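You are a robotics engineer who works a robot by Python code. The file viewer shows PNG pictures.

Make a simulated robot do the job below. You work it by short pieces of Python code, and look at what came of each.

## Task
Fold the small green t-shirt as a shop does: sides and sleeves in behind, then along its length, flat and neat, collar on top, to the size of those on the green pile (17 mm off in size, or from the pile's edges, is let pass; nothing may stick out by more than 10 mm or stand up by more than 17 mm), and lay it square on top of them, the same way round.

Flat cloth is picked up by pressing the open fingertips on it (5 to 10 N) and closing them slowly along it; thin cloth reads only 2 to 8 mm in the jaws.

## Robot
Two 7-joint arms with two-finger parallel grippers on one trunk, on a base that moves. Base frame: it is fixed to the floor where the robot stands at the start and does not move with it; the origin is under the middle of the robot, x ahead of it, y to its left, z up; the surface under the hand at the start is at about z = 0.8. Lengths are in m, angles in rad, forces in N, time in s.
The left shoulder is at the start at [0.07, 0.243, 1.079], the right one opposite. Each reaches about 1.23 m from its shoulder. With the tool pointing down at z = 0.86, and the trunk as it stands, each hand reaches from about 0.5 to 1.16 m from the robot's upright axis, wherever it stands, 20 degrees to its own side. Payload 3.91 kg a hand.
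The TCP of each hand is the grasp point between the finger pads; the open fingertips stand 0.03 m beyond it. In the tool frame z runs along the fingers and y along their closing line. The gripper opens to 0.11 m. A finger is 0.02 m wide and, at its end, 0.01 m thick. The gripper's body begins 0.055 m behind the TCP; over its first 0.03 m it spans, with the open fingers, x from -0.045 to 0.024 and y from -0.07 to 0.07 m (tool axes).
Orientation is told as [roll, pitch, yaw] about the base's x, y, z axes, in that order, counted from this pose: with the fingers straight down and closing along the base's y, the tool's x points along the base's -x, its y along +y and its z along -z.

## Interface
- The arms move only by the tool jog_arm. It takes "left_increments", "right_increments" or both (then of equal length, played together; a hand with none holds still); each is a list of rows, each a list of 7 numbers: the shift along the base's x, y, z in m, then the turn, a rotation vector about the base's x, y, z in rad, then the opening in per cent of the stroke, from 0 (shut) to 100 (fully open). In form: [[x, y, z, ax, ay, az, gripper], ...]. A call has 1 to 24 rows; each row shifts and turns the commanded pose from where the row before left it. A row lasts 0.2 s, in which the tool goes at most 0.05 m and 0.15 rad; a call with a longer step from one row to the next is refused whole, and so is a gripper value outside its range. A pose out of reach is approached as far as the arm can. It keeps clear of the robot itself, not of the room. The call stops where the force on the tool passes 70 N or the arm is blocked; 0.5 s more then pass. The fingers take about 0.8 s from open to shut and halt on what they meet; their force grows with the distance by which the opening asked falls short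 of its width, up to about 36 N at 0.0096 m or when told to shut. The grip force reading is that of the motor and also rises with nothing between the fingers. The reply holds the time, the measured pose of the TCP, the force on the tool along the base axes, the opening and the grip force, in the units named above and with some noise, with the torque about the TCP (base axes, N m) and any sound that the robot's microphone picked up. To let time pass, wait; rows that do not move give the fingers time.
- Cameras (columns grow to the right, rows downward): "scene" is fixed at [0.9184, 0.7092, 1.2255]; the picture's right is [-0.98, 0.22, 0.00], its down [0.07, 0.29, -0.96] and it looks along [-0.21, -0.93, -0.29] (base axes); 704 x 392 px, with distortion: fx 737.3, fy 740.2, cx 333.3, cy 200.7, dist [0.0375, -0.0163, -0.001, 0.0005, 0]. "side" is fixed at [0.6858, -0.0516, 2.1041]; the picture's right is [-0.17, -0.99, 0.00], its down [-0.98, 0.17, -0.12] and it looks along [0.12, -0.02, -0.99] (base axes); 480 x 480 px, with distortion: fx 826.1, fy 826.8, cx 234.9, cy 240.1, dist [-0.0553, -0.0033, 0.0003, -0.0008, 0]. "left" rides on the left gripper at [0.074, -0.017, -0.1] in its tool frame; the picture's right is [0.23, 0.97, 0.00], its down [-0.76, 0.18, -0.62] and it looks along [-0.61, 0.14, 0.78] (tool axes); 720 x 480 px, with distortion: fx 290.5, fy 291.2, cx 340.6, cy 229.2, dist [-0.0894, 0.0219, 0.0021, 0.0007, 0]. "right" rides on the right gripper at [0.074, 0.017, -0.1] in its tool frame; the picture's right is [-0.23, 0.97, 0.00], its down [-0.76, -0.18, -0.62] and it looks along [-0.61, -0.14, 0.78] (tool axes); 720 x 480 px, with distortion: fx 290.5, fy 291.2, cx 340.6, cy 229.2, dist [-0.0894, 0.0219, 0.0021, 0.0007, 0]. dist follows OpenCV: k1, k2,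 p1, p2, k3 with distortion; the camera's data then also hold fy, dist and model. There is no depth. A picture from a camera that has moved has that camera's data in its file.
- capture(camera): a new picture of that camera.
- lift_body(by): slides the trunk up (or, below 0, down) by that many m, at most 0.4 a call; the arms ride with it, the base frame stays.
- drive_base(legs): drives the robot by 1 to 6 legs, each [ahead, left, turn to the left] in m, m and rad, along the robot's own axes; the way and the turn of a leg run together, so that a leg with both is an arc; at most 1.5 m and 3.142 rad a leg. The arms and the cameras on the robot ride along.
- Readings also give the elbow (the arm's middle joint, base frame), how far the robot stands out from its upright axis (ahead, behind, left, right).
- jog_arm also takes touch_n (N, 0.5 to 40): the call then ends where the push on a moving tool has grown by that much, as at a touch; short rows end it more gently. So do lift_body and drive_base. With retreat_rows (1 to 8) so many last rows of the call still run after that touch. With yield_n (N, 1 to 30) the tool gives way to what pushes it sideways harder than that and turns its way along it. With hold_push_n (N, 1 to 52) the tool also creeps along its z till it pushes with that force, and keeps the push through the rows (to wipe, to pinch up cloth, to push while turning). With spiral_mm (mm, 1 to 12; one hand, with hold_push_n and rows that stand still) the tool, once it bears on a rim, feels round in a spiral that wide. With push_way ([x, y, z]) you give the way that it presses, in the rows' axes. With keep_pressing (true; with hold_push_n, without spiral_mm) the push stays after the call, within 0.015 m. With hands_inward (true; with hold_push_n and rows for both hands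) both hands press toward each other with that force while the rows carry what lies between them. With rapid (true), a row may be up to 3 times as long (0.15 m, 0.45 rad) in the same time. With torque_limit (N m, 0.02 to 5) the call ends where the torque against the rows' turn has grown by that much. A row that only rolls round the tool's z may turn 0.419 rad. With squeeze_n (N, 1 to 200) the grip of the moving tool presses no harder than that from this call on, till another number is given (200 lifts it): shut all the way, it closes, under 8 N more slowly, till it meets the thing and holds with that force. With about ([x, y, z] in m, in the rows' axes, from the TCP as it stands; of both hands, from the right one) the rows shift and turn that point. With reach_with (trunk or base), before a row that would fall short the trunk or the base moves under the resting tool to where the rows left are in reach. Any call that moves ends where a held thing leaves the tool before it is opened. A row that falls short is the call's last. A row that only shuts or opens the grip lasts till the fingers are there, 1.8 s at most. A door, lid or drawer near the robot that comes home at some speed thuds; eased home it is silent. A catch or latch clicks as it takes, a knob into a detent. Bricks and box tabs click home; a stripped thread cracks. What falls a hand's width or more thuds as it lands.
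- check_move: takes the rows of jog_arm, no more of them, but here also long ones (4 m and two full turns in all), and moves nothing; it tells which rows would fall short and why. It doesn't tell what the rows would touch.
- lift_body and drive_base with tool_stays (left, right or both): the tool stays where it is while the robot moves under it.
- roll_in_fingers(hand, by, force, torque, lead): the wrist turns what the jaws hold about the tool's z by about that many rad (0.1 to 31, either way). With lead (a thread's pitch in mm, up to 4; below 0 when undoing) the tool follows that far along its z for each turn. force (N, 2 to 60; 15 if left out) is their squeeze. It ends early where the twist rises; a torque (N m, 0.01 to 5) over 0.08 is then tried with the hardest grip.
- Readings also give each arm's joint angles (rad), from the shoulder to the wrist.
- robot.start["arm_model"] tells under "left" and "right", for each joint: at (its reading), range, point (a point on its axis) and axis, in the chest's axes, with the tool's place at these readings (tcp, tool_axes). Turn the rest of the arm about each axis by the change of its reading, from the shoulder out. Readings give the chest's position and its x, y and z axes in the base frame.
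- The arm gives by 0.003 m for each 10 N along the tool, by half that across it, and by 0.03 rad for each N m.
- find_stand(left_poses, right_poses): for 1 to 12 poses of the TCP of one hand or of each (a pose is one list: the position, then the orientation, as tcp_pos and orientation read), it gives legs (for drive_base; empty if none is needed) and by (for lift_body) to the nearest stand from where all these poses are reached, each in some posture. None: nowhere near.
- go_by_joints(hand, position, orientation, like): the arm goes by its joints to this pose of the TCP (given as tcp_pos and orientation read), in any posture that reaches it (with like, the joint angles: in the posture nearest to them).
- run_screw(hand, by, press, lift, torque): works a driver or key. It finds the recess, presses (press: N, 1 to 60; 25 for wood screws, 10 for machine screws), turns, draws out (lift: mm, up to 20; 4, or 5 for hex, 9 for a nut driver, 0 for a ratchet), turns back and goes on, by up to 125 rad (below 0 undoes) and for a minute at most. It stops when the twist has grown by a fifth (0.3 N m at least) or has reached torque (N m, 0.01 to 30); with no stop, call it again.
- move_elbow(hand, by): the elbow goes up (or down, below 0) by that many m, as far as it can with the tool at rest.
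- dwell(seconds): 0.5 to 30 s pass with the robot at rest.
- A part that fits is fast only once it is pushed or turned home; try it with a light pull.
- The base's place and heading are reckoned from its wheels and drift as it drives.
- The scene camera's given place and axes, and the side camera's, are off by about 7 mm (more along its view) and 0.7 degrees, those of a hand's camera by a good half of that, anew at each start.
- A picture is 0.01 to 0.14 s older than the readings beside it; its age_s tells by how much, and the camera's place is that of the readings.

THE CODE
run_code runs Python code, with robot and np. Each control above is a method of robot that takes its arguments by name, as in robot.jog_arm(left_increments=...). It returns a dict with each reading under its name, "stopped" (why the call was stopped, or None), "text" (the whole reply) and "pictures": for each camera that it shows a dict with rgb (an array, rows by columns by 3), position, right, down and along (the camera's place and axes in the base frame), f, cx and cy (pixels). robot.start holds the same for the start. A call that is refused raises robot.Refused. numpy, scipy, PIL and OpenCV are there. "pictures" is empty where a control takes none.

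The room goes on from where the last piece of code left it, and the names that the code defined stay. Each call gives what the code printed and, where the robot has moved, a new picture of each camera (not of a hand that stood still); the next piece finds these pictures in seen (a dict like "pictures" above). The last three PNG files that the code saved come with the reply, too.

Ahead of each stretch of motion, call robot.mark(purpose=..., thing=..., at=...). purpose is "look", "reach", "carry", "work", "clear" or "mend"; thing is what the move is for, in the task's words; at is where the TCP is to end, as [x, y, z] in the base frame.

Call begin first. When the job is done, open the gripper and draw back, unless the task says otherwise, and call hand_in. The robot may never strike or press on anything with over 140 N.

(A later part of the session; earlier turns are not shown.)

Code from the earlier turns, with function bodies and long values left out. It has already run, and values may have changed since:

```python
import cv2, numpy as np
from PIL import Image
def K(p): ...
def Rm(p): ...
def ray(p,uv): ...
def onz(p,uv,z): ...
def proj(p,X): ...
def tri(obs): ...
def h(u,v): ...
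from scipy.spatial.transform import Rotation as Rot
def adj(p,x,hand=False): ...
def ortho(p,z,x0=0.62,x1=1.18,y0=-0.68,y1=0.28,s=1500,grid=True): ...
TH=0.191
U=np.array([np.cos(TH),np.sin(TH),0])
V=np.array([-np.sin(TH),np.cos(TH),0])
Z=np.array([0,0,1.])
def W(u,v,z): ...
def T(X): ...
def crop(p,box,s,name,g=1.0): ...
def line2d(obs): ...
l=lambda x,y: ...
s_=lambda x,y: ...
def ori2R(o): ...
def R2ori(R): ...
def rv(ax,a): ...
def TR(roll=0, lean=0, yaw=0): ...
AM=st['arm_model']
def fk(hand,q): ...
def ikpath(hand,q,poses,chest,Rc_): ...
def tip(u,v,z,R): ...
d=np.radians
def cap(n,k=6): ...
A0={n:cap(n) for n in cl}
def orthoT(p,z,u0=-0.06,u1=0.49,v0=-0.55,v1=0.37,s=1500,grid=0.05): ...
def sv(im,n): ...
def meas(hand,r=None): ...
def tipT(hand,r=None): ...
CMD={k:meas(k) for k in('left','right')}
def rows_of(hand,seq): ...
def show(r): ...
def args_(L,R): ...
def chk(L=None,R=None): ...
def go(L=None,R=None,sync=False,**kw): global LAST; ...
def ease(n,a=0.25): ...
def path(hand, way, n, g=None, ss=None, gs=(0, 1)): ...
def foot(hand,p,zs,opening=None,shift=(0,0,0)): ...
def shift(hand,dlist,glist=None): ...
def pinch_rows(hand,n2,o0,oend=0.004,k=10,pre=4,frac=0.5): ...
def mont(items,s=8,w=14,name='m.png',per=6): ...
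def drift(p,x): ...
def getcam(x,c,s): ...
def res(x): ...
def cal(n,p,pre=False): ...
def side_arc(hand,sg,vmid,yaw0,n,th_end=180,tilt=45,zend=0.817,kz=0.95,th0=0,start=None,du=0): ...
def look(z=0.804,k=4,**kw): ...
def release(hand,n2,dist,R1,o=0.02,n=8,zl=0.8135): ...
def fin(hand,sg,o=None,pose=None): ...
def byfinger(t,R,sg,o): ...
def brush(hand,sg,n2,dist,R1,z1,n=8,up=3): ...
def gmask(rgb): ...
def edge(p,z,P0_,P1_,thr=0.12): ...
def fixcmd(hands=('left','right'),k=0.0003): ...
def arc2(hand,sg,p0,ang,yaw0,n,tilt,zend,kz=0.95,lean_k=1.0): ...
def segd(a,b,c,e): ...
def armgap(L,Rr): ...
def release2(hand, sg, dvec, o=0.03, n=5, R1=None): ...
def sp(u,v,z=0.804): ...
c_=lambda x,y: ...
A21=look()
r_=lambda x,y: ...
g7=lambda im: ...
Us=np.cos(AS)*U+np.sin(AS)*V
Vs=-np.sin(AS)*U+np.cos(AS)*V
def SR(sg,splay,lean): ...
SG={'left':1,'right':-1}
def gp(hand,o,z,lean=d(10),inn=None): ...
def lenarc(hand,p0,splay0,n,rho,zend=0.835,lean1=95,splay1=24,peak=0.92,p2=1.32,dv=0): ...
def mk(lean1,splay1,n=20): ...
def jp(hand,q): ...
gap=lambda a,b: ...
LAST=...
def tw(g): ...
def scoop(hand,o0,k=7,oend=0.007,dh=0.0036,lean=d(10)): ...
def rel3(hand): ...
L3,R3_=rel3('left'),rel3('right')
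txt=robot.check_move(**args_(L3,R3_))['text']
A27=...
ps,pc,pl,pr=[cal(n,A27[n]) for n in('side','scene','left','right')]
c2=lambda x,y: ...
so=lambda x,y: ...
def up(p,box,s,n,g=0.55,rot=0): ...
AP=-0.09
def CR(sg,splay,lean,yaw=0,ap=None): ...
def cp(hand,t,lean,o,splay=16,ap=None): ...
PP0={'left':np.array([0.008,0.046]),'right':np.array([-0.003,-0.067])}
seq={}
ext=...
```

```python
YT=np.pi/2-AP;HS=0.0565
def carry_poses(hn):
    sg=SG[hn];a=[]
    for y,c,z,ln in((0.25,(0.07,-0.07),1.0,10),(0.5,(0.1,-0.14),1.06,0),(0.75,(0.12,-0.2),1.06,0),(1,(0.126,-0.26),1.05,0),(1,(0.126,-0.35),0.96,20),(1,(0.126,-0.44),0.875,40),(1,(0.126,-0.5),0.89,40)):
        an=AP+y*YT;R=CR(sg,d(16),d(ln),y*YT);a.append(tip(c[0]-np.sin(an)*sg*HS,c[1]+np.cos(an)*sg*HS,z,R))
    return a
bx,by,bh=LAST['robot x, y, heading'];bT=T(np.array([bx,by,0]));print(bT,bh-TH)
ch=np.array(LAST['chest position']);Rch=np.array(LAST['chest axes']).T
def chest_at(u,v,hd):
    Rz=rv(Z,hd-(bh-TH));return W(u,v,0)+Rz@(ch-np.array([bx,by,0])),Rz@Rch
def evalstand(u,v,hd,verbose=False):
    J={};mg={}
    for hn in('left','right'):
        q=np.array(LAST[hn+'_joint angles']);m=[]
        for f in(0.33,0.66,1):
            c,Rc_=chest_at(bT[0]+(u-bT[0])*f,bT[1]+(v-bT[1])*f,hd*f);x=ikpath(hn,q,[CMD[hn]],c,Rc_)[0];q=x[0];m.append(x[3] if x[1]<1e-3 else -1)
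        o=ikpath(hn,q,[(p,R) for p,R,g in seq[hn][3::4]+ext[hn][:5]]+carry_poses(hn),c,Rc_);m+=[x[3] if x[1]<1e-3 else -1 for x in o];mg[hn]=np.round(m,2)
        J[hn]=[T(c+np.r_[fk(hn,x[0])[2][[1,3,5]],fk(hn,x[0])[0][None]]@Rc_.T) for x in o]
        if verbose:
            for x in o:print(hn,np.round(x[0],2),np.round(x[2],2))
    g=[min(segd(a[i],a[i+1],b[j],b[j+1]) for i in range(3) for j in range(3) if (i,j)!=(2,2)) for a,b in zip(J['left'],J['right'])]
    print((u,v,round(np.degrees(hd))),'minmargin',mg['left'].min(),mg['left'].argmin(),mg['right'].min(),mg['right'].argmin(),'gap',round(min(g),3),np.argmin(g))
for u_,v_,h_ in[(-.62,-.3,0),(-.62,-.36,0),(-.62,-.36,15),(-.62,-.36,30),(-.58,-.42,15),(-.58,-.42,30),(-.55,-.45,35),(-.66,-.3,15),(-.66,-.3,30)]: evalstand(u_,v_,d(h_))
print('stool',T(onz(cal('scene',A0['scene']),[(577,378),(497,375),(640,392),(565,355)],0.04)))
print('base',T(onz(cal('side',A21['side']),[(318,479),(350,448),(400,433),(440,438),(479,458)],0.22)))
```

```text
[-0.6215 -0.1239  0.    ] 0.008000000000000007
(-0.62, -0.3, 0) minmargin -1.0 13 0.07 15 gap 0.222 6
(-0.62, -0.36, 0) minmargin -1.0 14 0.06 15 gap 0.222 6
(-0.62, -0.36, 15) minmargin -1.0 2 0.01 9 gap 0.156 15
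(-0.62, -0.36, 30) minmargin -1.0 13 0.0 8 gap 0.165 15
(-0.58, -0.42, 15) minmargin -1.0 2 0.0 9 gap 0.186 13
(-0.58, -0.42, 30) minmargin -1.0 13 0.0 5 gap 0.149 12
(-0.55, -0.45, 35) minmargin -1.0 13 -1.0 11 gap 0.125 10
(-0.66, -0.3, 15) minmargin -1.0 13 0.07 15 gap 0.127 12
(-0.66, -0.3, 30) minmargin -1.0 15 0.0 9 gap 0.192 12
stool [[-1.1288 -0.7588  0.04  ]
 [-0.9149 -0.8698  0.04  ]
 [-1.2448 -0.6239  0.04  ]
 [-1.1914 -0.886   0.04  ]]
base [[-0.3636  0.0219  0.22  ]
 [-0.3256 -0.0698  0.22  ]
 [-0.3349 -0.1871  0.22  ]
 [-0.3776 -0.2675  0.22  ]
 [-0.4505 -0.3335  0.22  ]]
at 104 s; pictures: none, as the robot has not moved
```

```python
def ikpath(hand,q,poses,chest,Rc_,sub=4):
    out=[];q=np.array(q,float);rg=np.array(AM[hand]['range']);mid=rg.mean(1);hw=(rg[:,1]-rg[:,0])/2
    for p,R in poses:
        p=Rc_.T@(p-chest);R=Rc_.T@R
        for it in range(70):
            t,Rt,P,A=fk(hand,q);e=np.r_[p-t,0.3*Rot.from_matrix(R@Rt.T).as_rotvec()];ne=np.linalg.norm(e)
            if ne<1e-4 and it>8:break
            J=np.r_[np.cross(A,t-P).T,0.3*A.T];Jp=J.T@np.linalg.inv(J@J.T+1e-4*np.eye(6))
            x=(q-mid)/hw;gr=-x**7/hw;nv=np.linalg.svd(J)[2][-1]
            q=np.clip(q+Jp@(e*min(1,0.02/(ne+1e-9)))+(nv*np.clip(0.5*nv@gr,-0.03,0.03) if it<55 and (ne>1e-3 or it<7) else 0),rg[:,0],rg[:,1])
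        out.append((q.copy(),ne,T(chest+Rc_@P[3]),np.minimum(q-rg[:,0],rg[:,1]-q).min()))
    return out
evalstand(-.62,-.36,0,True)
for u_,v_,h_ in[(-.62,-.3,0),(-.62,-.36,15),(-.62,-.36,-10),(-.6,-.42,0),(-.6,-.42,15),(-.66,-.3,10)]: evalstand(u_,v_,d(h_))
```

```text
left [-0.46  2.06 -0.47  2.24 -1.7  -0.94  2.78] [-0.42  0.37  1.28]
left [-0.36  2.1  -0.51  2.3  -1.58 -0.7   2.21] [-0.43  0.36  1.31]
left [-0.36  2.16 -0.46  2.39 -1.15 -0.59  1.38] [-0.42  0.35  1.34]
left [-0.44  2.28 -0.29  2.36 -0.76 -0.39  1.28] [-0.38  0.31  1.38]
left [-0.53  2.25 -0.22  2.33 -0.62 -0.37  1.14] [-0.36  0.31  1.35]
left [-0.49  1.88 -0.32  2.37 -0.93 -0.67  0.92] [-0.45  0.41  1.2 ]
left [-0.39  1.82 -0.38  2.38 -1.04 -0.72  0.92] [-0.48  0.41  1.18]
left [-0.25  2.18 -0.36  2.43 -0.62 -0.4   1.05] [-0.45  0.34  1.37]
left [-0.24  2.52 -0.14  2.16 -0.35  0.44  1.36] [-0.41  0.21  1.5 ]
left [-0.32  2.56  0.09  2.1  -0.63  0.57  2.21] [-0.38  0.18  1.5 ]
left [-0.36  2.56  0.32  2.04 -0.67  0.77  2.85] [-0.36  0.17  1.5 ]
left [-0.33  2.57  0.28  2.09 -0.57  0.55  3.  ] [-0.37  0.17  1.51]
left [-0.32  2.57  0.13  2.13  0.32  0.38  3.  ] [-0.38  0.18  1.5 ]
left [-0.45  2.57  0.13  2.17  0.64  0.25  3.  ] [-0.32  0.18  1.48]
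left [-0.61  2.57  0.11  2.17  0.88  0.21  3.  ] [-0.26  0.18  1.44]
left [-0.61  2.57  0.14  2.16  0.89  0.22  3.  ] [-0.26  0.18  1.44]
right [ 1.02  0.23 -1.63  2.17 -0.43 -1.37  1.12] [-0.1  -0.68  0.8 ]
right [ 1.16  0.17 -1.68  2.17 -0.12 -1.53  0.65] [-0.06 -0.65  0.87]
right [ 1.3   0.07 -1.73  2.12  0.15 -1.72  0.28] [-0.03 -0.6   0.93]
right [ 1.3   0.06 -1.62  2.03  0.43 -1.69  0.28] [-0.03 -0.59  0.94]
right [ 1.31  0.05 -1.67  1.99  0.47 -1.64  0.33] [-0.03 -0.59  0.94]
right [ 1.37 -0.04 -1.92  2.01  0.09 -1.81  0.43] [-0.02 -0.54  0.97]
right [ 1.36 -0.04 -1.91  2.01 -0.05 -1.87  0.34] [-0.03 -0.54  0.96]
right [ 1.34  0.03 -1.6   2.06  0.36 -1.78  0.24] [-0.02 -0.58  0.96]
right [ 1.5   0.08 -1.34  1.84  1.16 -1.6   0.17] [-0.01 -0.61  1.05]
right [ 1.56  0.2  -1.32  1.67  1.55 -1.49 -0.46] [-0.01 -0.67  1.09]
right [ 1.67  0.2  -1.36  1.41  1.89 -1.68 -1.04] [-0.02 -0.67  1.15]
right [ 1.74  0.21 -1.46  1.3   1.98 -1.75 -1.56] [-0.02 -0.67  1.18]
right [ 1.8   0.22 -1.59  1.27  2.03 -1.79 -2.04] [-0.03 -0.68  1.21]
right [ 1.66  0.5  -1.56  1.49  2.07 -1.49 -2.2 ] [-0.06 -0.82  1.13]
right [ 1.39  0.71 -1.4   1.55  2.13 -1.34 -2.48] [-0.12 -0.92  1.02]
right [ 1.36  0.77 -1.32  1.55  2.12 -1.42 -2.51] [-0.15 -0.95  1.01]
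(-0.62, -0.36, 0) minmargin -1.0 2 0.14 9 gap 0.222 6
(-0.62, -0.3, 0) minmargin -1.0 13 0.13 0 gap 0.222 6
(-0.62, -0.36, 15) minmargin -1.0 2 0.01 9 gap 0.187 13
(-0.62, -0.36, -10) minmargin -1.0 14 0.18 0 gap 0.222 6
(-0.6, -0.42, 0) minmargin -1.0 2 0.12 9 gap 0.222 6
(-0.6, -0.42, 15) minmargin -1.0 1 0.0 9 gap 0.195 13
(-0.66, -0.3, 10) minmargin 0.0 2 0.13 0 gap 0.129 15
at 104 s; pictures: none, as the robot has not moved
```

```python
def evalplan(dz,u,v,hd,verbose=False):
    J={};mg={}
    for hn in('left','right'):
        q=np.array(LAST[hn+'_joint angles']);c0=ch+Z*dz
        o=ikpath(hn,q,[CMD[hn]]+[(p,R) for p,R,g in seq[hn][3::4]+ext[hn]],c0,Rch);Js=[T(c0+np.r_[fk(hn,x[0])[2][[1,3,5]],fk(hn,x[0])[0][None]]@Rch.T) for x in o]
        c,Rc_=chest_at(u,v,hd);c=c+Z*dz
        o2=ikpath(hn,o[-1][0],carry_poses(hn)[1:],c,Rc_);Js+=[T(c+np.r_[fk(hn,x[0])[2][[1,3,5]],fk(hn,x[0])[0][None]]@Rc_.T) for x in o2]
        o+=o2;mg[hn]=np.round([x[3] if x[1]<1e-3 else -1 for x in o],2);J[hn]=Js
        if verbose:
            for x in o:print(hn,np.round(x[0],2),np.round(x[2],2))
    g=[min(segd(a[i],a[i+1],b[j],b[j+1]) for i in range(3) for j in range(3) if (i,j) not in((2,2),)) for a,b in zip(J['left'],J['right'])]
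    print((dz,u,v,round(np.degrees(hd))),'\n',mg['left'],'\n',mg['right'],'\n gap',np.round(g,2))
evalplan(0.1,-.6,-.38,0,True)
evalplan(0.15,-.6,-.38,0);evalplan(0.1,-.6,-.38,d(15));evalplan(0.1,-.6,-.42,d(-10))
```

```text
left [ 0.15  1.16 -0.86  2.29 -1.31 -0.39  2.12] [-0.5   0.61  0.95]
left [ 0.28  1.22 -0.99  2.33 -1.04 -0.37  1.64] [-0.48  0.62  0.98]
left [ 0.67  1.26 -1.37  2.4  -0.49 -0.5   0.7 ] [-0.43  0.63  1.03]
left [ 0.89  1.2  -1.57  2.45 -0.19 -0.79  0.01] [-0.38  0.62  1.04]
left [ 1.04  1.12 -1.58  2.41  0.27 -0.93 -0.15] [-0.33  0.6   1.05]
left [ 1.01  1.08 -1.57  2.36  0.29 -0.93 -0.17] [-0.32  0.59  1.03]
left [ 0.71  1.1  -1.51  2.37 -0.51 -0.92  0.09] [-0.38  0.59  0.97]
left [ 0.66  1.1  -1.47  2.37 -0.68 -0.93  0.13] [-0.39  0.59  0.97]
left [ 0.95  1.13 -1.45  2.49  0.17 -1.   -0.16] [-0.34  0.6   1.03]
left [ 1.34  1.02 -1.35  2.27  1.31 -1.27 -0.46] [-0.25  0.57  1.12]
left [ 1.53  0.87 -1.33  1.95  1.78 -1.54 -0.57] [-0.18  0.52  1.18]
left [ 1.6   1.14 -1.43  2.14  1.63 -1.44  0.17] [-0.27  0.34  1.2 ]
left [ 1.66  0.98 -1.49  2.17  1.5  -1.47  0.78] [-0.2   0.3   1.22]
left [ 1.71  0.78 -1.57  2.15  1.44 -1.54  1.37] [-0.13  0.22  1.24]
left [ 1.77  0.43 -1.84  2.03  1.38 -1.67  1.53] [-0.04  0.06  1.28]
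left [ 1.8   0.04 -2.09  1.78  1.47 -1.74  1.58] [-0.   -0.14  1.29]
left [ 1.84 -0.08 -2.1   1.68  1.56 -1.72  1.56] [-0.01 -0.21  1.31]
right [ 0.94  0.74 -1.8   2.3  -0.89 -1.14  1.72] [-0.21 -0.69  0.93]
right [ 0.98  0.74 -1.81  2.33 -0.72 -1.13  1.38] [-0.2  -0.7   0.94]
right [ 1.1   0.69 -1.86  2.37 -0.4  -1.27  0.79] [-0.16 -0.67  0.98]
right [ 1.19  0.57 -1.89  2.37 -0.14 -1.51  0.3 ] [-0.11 -0.62  1.  ]
right [ 1.18  0.55 -1.74  2.31  0.2  -1.5   0.26] [-0.11 -0.61  1.  ]
right [ 1.14  0.54 -1.73  2.26  0.22 -1.47  0.25] [-0.11 -0.61  0.98]
right [ 1.04  0.51 -1.88  2.24 -0.37 -1.62  0.24] [-0.13 -0.59  0.93]
right [ 0.97  0.52 -1.81  2.25 -0.54 -1.62  0.13] [-0.15 -0.6   0.9 ]
right [ 0.98  0.54 -1.5   2.36  0.05 -1.63  0.02] [-0.14 -0.6   0.92]
right [ 1.2   0.53 -1.22  2.19  1.03 -1.61 -0.01] [-0.09 -0.6   1.02]
right [ 1.42  0.5  -1.2   1.89  1.57 -1.61 -0.1 ] [-0.06 -0.58  1.13]
right [ 1.57  0.2  -1.4   1.49  1.79 -1.59 -1.  ] [ 0.01 -0.69  1.19]
right [ 1.62  0.21 -1.48  1.38  1.88 -1.67 -1.51] [ 0.   -0.69  1.22]
right [ 1.68  0.22 -1.58  1.36  1.93 -1.72 -1.98] [ 0.   -0.7   1.24]
right [ 1.52  0.49 -1.55  1.54  1.95 -1.42 -2.17] [-0.04 -0.84  1.16]
right [ 1.26  0.69 -1.39  1.57  2.03 -1.26 -2.5 ] [-0.11 -0.93  1.06]
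right [ 1.22  0.76 -1.31  1.58  2.03 -1.34 -2.54] [-0.14 -0.96  1.05]
(0.1, -0.6, -0.38, 0) 
 [0.22 0.19 0.12 0.06 0.11 0.16 0.15 0.14 0.03 0.24 0.46 0.38 0.34 0.36 0.34 0.27 0.29] 
 [0.22 0.18 0.14 0.14 0.2  0.25 0.27 0.26 0.15 0.33 0.39 0.42 0.34 0.29 0.59 0.5  0.46] 
 gap [0.34 0.34 0.32 0.27 0.23 0.23 0.22 0.22 0.22 0.22 0.23 0.23 0.22 0.2  0.19 0.17 0.15]
(0.15, -0.6, -0.38, 0) 
 [0.3  0.26 0.19 0.13 0.17 0.22 0.23 0.22 0.08 0.25 0.51 0.36 0.33 0.35 0.32 0.25 0.28] 
 [0.3  0.26 0.21 0.21 0.26 0.31 0.34 0.34 0.2  0.34 0.39 0.44 0.36 0.32 0.61 0.46 0.42] 
 gap [0.34 0.34 0.32 0.27 0.23 0.23 0.22 0.22 0.22 0.22 0.22 0.23 0.22 0.2  0.19 0.16 0.15]
(0.1, -0.6, -0.38, 15) 
 [0.22 0.19 0.12 0.06 0.11 0.16 0.15 0.14 0.03 0.24 0.46 0.52 0.5  0.52 0.42 0.17 0.08] 
 [0.22 0.18 0.14 0.14 0.2  0.25 0.27 0.26 0.15 0.33 0.39 0.39 0.32 0.28 0.62 0.51 0.46] 
 gap [0.34 0.34 0.32 0.27 0.23 0.23 0.22 0.22 0.22 0.22 0.23 0.23 0.23 0.21 0.2  0.18 0.17]
(0.1, -0.6, -0.42, -10) 
 [0.22 0.19 0.12 0.06 0.11 0.16 0.15 0.14 0.03 0.24 0.46 0.31 0.25 0.25 0.25 0.19 0.27] 
 [0.22 0.18 0.14 0.14 0.2  0.25 0.27 0.26 0.15 0.33 0.39 0.32 0.31 0.29 0.57 0.5  0.47] 
 gap [0.34 0.34 0.32 0.27 0.23 0.23 0.22 0.22 0.22 0.22 0.23 0.23 0.22 0.19 0.19 0.16 0.15]
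at 104 s; pictures: none, as the robot has not moved
```

```python
robot.mark(purpose='reach',thing='collar end of the folded t-shirt',at=list(seq['left'][-1][0]))
LAST=robot.lift_body(by=0.14,tool_stays='both');show(LAST);print(LAST['chest position'])
for k in('left','right'): CMD[k]=meas(k)
for hn in('left','right'):
    u0,v0=PP0[hn];seq[hn]=path(hn,[tw(cp(hn,(-0.04,v0+SG[hn]*0.012,0.853),62,0.07,24)),tw(cp(hn,(u0,v0,0.838),45,0.07))],18,0.07/0.0011,ss=[0,0.7,1],gs=(0.25,0.7))
chk(seq['left']+ext['left'],seq['right']+ext['right']);chk(seq['left'],seq['right'])
```

```text
left tip [-0.0442  0.0768  0.8375] ori [2.547, -1.532, -3.019] F [-0.5, 5.4, 0.6] open 0.0158 grip 0.1 q [0.131, 1.138, -0.902, 2.246, -1.477, -0.426, 2.227]
right tip [-0.0512 -0.0877  0.8379] ori [-2.415, -1.534, -3.129] F [0.6, -1.5, -2.2] open 0.0158 grip 0.1 q [0.955, 0.71, -1.888, 2.248, -0.955, -1.187, 1.78]
stopped: None t 107.0 base [0.1177, -0.3656, 0.199]
[0.1252, -0.3597, 1.2221]
left_increments 24 max step 0.1285 0.611
right_increments 24 max step 0.1285 0.611
every row is in reach
left_increments 18 max step 0.0109 0.141
right_increments 18 max step 0.0086 0.14
every row is in reach
at 107 s; pictures: scene, side
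```

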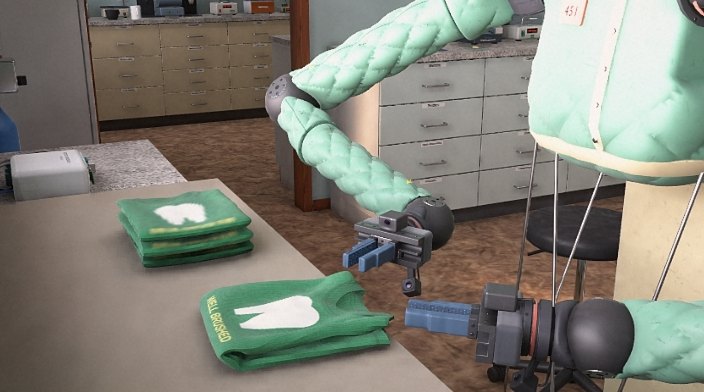

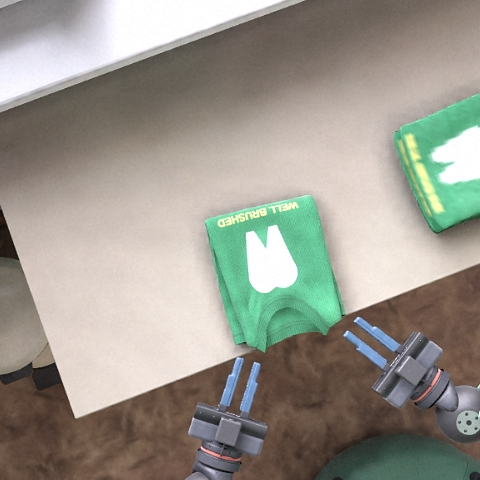

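```python
r=go(seq['left'],seq['right'])
A28=look(z=0.815,u0=-0.12,u1=0.25,v0=-0.2,v1=0.18,s=2600,grid=0.02);crop(A28['scene'],(150,180,520,392),4,'c1.png',0.8)
for hn in('left','right'): print(hn,fin(hn,SG[hn],pose=meas(hn)),fin(hn,-SG[hn],pose=meas(hn)))
```

```text
left tip [-0.017   0.0483  0.8138] ori [0.803, -0.201, -1.665] F [0.4, 1.8, 0.3] open 0.0696 grip 0.2 q [1.035, 1.087, -1.627, 2.37, 0.243, -0.935, -0.117]
right tip [-0.0278 -0.0653  0.8138] ori [-0.803, -0.201, 1.875] F [0.6, -0.7, -1.4] open 0.07 grip 0.1 q [1.396, 0.473, -2.014, 2.276, 0.257, -1.415, 0.513]
stopped: None t 111.1 base [0.1177, -0.3656, 0.199]
["left joints allow a turn about the tool's z of: [3.491, -4.712]", "right joints allow a turn about the tool's z of: [4.189, -4.189]"]
left [0.0077 0.0463 0.8385] [-0.0418  0.0504  0.7891]
right [-0.003  -0.0675  0.8385] [-0.0525 -0.063   0.7891]
at 111 s; pictures: scene, right, left, side, o1.png, c1.png
```

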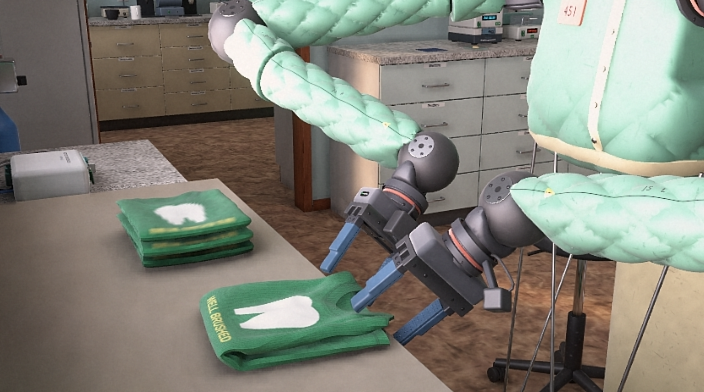

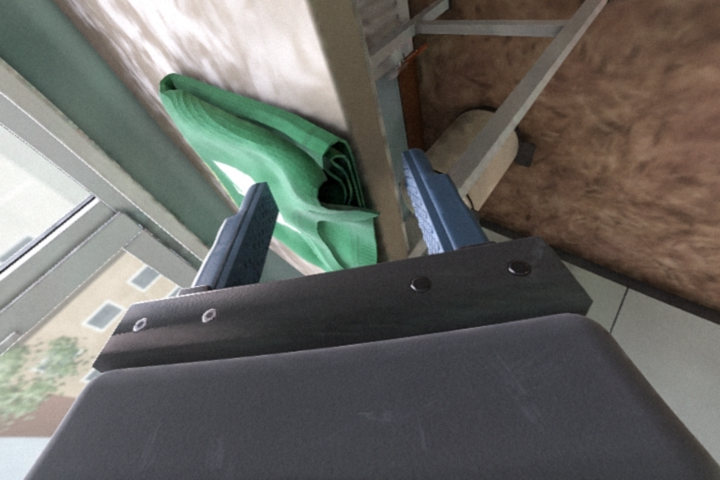

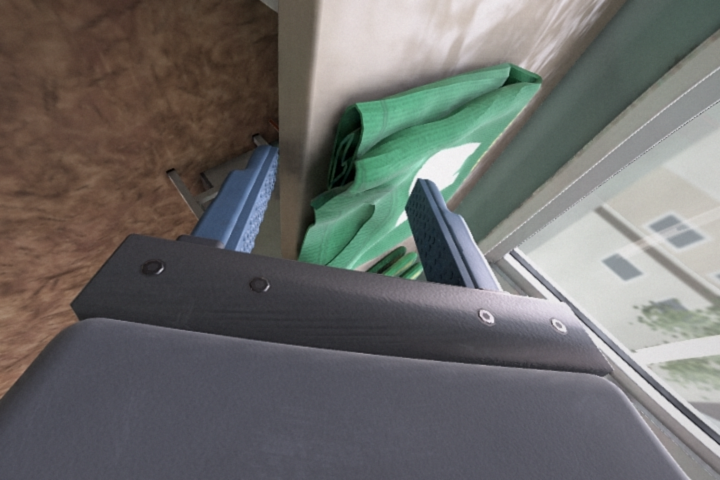

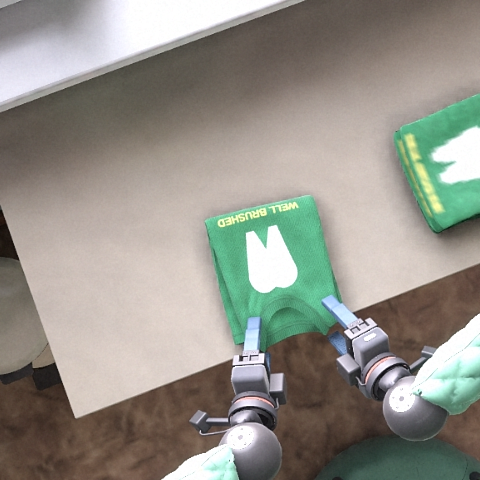

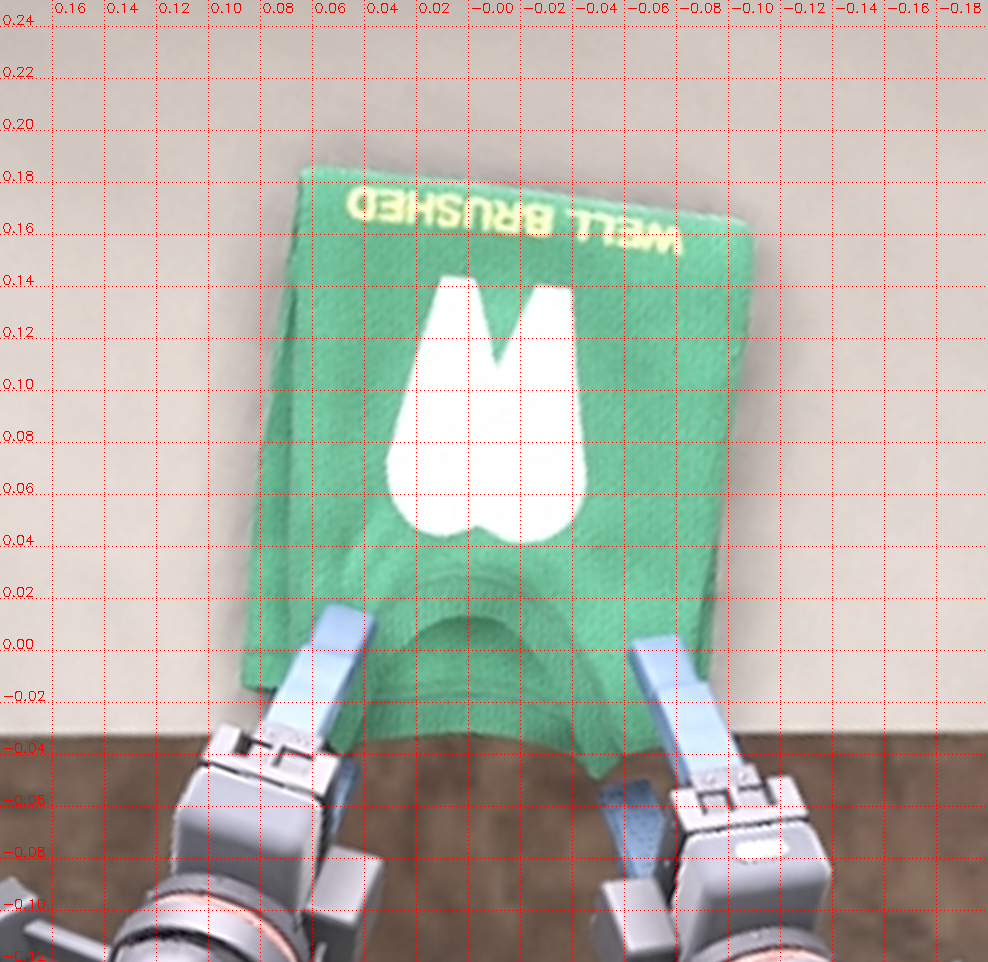

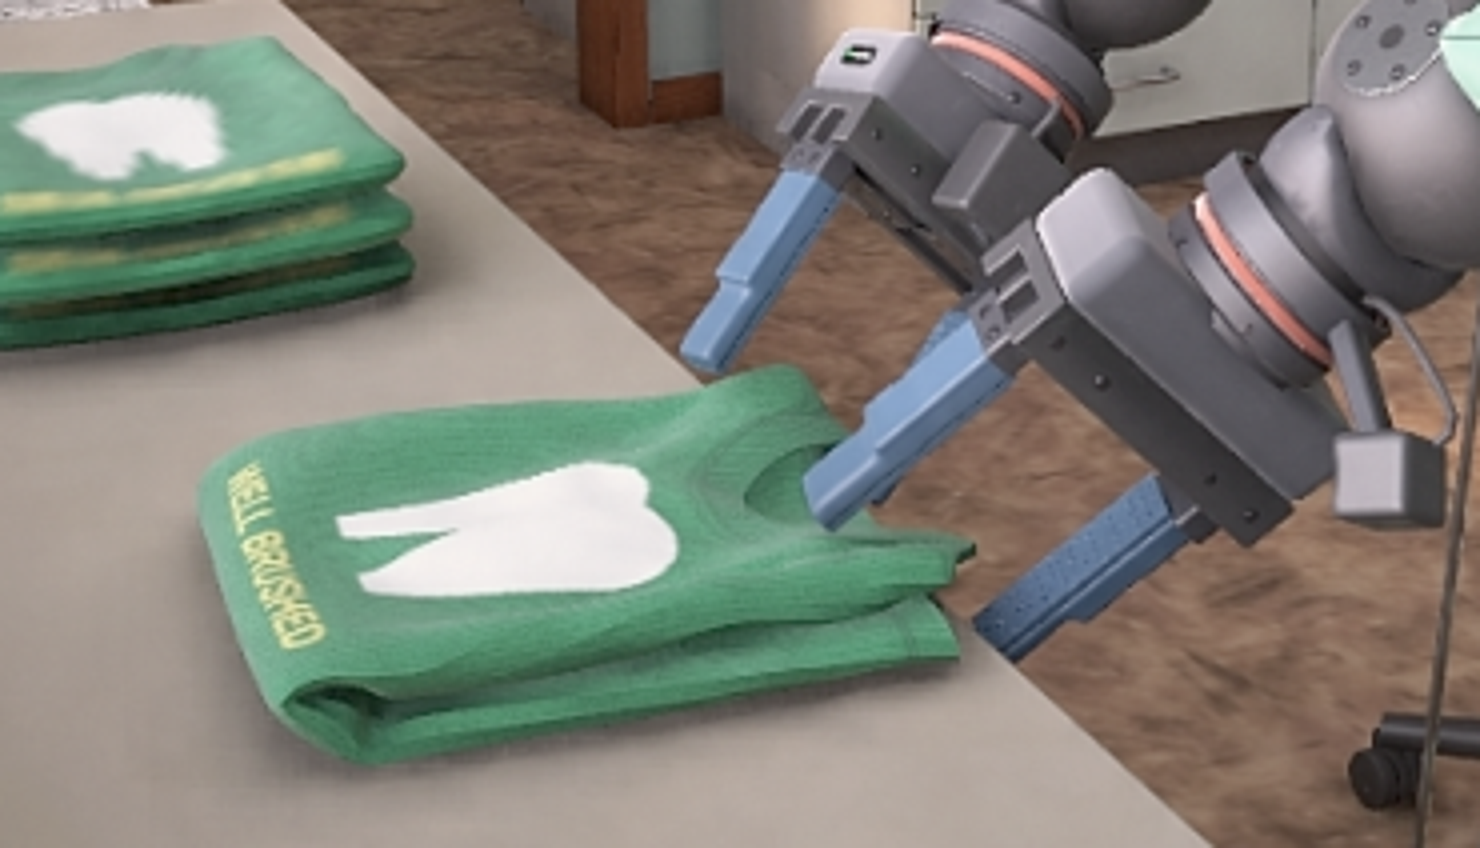

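```python
for k in('left','right'): CMD[k]=meas(k)
dz=[-0.005,-0.005,-0.004,-0.004,-0.004,-0.003,-0.003,-0.003]
dvL=[0,0,0.003,0.004,0.003,0,0,0];dvR=[0,0,0,-0.001,0,0,0,0]
robot.mark(purpose='reach',thing='collar end of the folded t-shirt',at=list(CMD['left'][0]-0.028*Z+0.01*V))
r=go(shift('left',[(0.1*a,a,b) for a,b in zip(dvL,dz)]),shift('right',[(0,a,b) for a,b in zip(dvR,dz)]),touch_n=2.5)
A29=look(z=0.815,u0=-0.12,u1=0.25,v0=-0.2,v1=0.18,s=2600,grid=0.02);crop(A29['scene'],(150,180,520,392),4,'c1.png',0.8)
for hn in('left','right'): print(hn,fin(hn,SG[hn],pose=meas(hn)),fin(hn,-SG[hn],pose=meas(hn)))
```

```text
left tip [-0.0162  0.0584  0.7863] ori [0.806, -0.201, -1.665] F [0.6, 1.5, 2.6] open 0.07 grip 1.1 q [1.011, 1.094, -1.651, 2.334, 0.185, -0.888, -0.096]
right tip [-0.0276 -0.066   0.7855] ori [-0.805, -0.201, 1.875] F [0.4, -0.7, 0.3] open 0.07 grip 0.9 q [1.365, 0.466, -2.04, 2.243, 0.209, -1.398, 0.527]
stopped: stopped in row 8 (left hand): the force on the tool changed by as much as was asked; the commanded pose now lies on the row's line, as far along as the tool got t 113.4 base [0.1177, -0.3656, 0.199]
["left joints allow a turn about the tool's z of: [3.491, -4.712]", "right joints allow a turn about the tool's z of: [4.189, -4.189]", "stopped in row 8 (left hand): the force on the tool changed by as much as was asked; the commanded pose now lies on the row's line, as far along as the tool got"]
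left [0.0085 0.0564 0.8111] [-0.0408  0.0603  0.7616]
right [-0.003  -0.0683  0.8102] [-0.0523 -0.0637  0.7608]
at 113 s; pictures: scene, right, left, side, o1.png, c1.png
```

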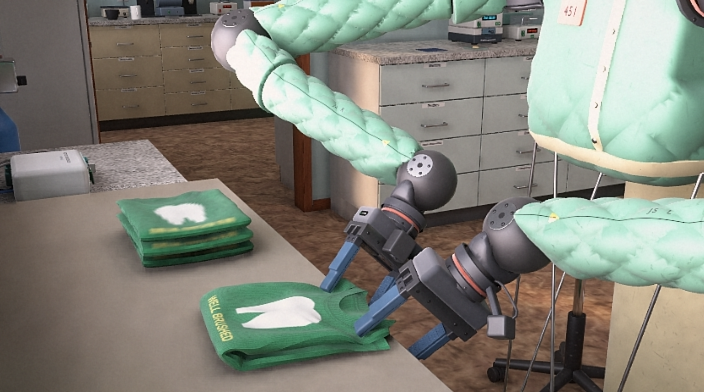

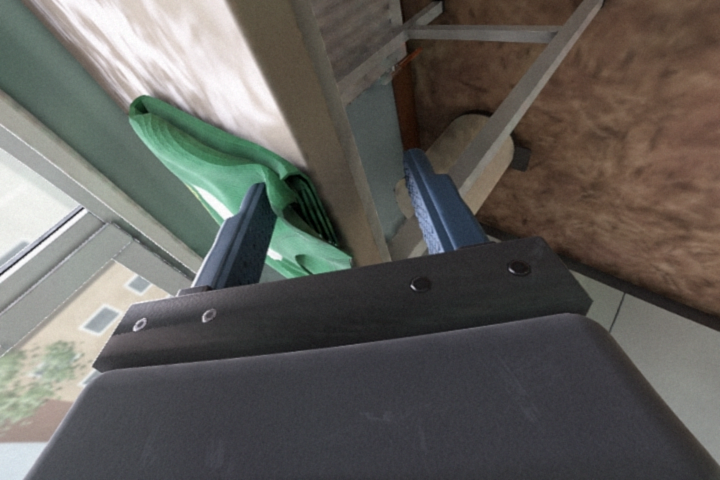

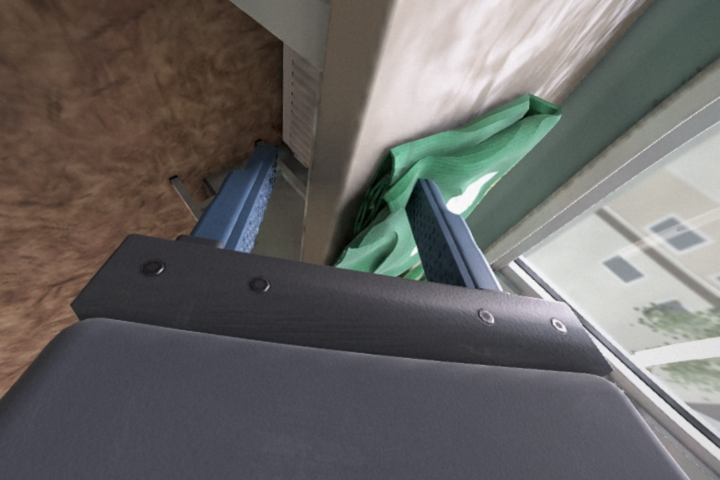

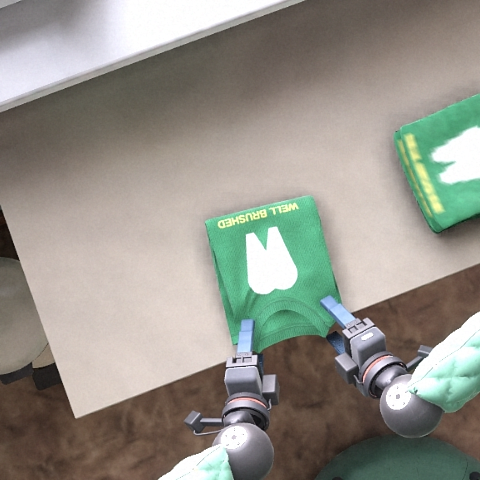

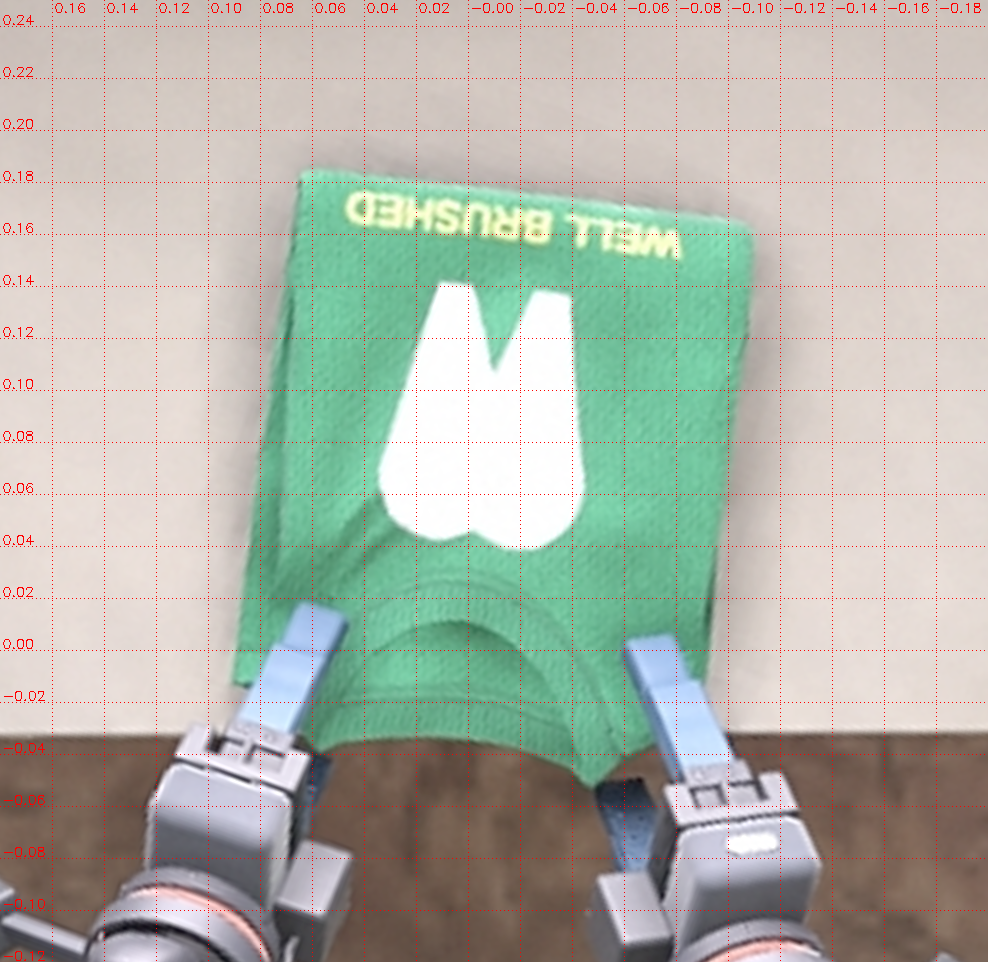

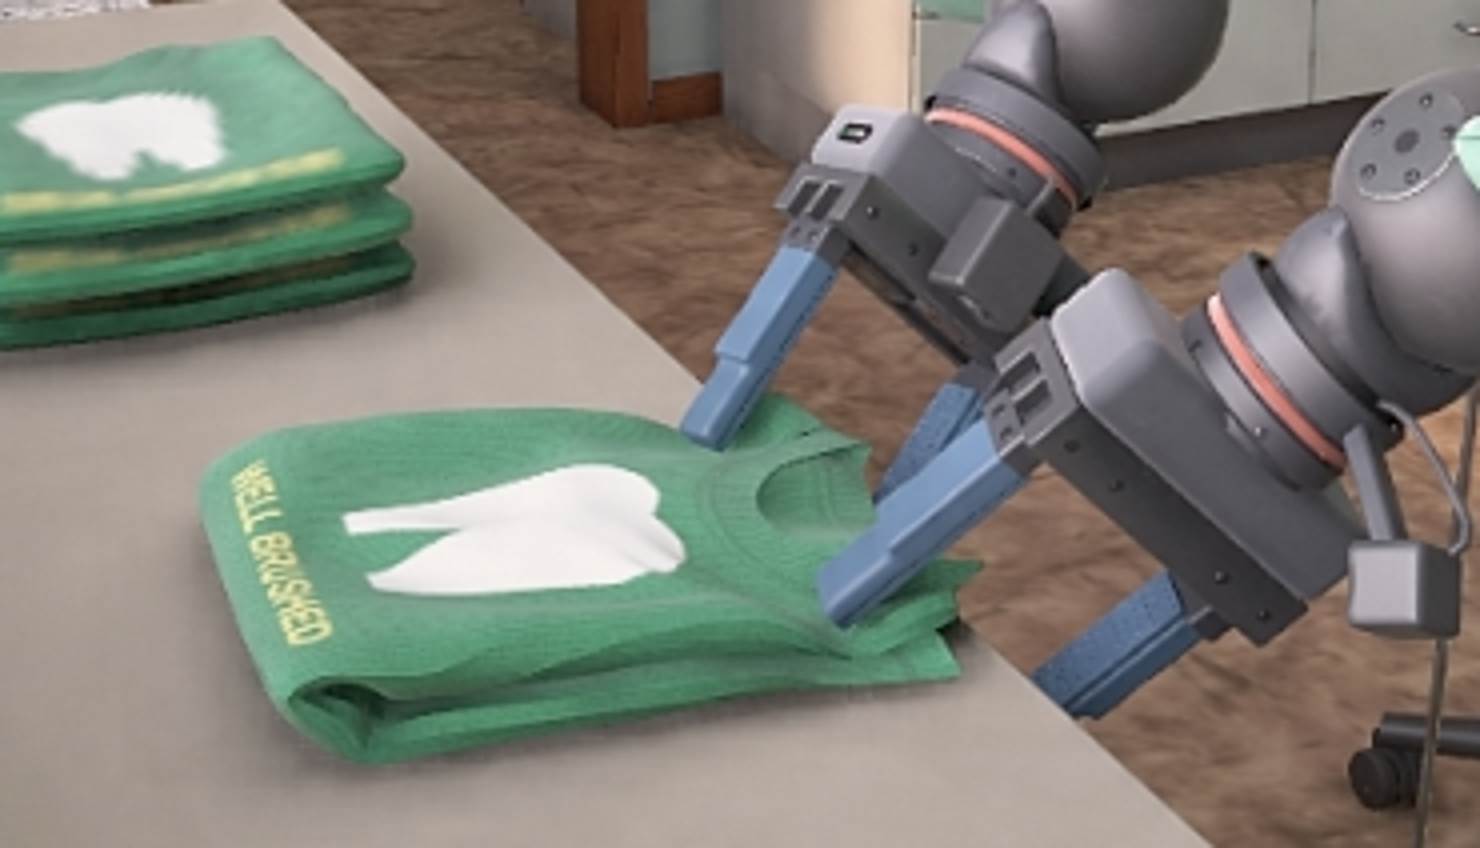

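```python
D0={hn:fin(hn,SG[hn],0.07,meas(hn)) for hn in SG};UE={'left':-0.029,'right':-0.033}
def dragrows(hn,n=9):
    t0=D0[hn];out=[]
    for s in ease(n):
        lam=45+31*s;du=(UE[hn]-t0[0])*s
        out.append(cp(hn,(t0[0]+du,t0[1]-0.09*du,t0[2]-0.0005-0.00276*(np.cos(d(45))-np.cos(d(lam)))),lam,0.07))
    return out
Ld,Rd=dragrows('left'),dragrows('right')
txt=robot.check_move(**args_(Ld,Rd))['text'];print(txt)
if 'every row' in txt:
    robot.mark(purpose='work',thing="draw the folded t-shirt's open end over the table's edge",at=list(Ld[-1][0]))
    r=go(Ld,Rd)
    A30=look(z=0.815,u0=-0.14,u1=0.23,v0=-0.2,v1=0.18,s=2600,grid=0.02)
    sv(g7(np.hstack([A30['left']['rgb'][60:300,160:560],A30['right']['rgb'][60:300,140:540]])).repeat(2,0).repeat(2,1),'c2.png');crop(A30['scene'],(150,180,520,392),4,'c1.png',0.8)
    for hn in('left','right'): print(hn,fin(hn,SG[hn],pose=meas(hn)),fin(hn,-SG[hn],pose=meas(hn)))
```

```text
every row is in reach
left tip [-0.0377  0.06    0.7761] ori [1.328, -0.063, -1.74] F [0.2, 3.6, 2.8] open 0.07 grip 1.3 q [0.667, 1.091, -1.562, 2.288, -0.784, -0.908, 0.243]
right tip [-0.0417 -0.0649  0.7747] ori [-1.333, -0.065, 1.941] F [1.0, -1.6, -0.5] open 0.0703 grip 1.1 q [1.189, 0.396, -2.147, 2.171, -0.436, -1.733, 0.449]
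stopped: None t 115.6 base [0.1177, -0.3656, 0.199]
["left joints allow a turn about the tool's z of: [3.665, -5.236]", "right joints allow a turn about the tool's z of: [4.014, -4.014]"]
left [-0.029  0.059  0.81 ] [-0.0463  0.061   0.7422]
right [-0.0332 -0.0656  0.8087] [-0.0502 -0.0642  0.7408]
at 116 s; pictures: scene, right, left, side, o1.png, c2.png, c1.png
```

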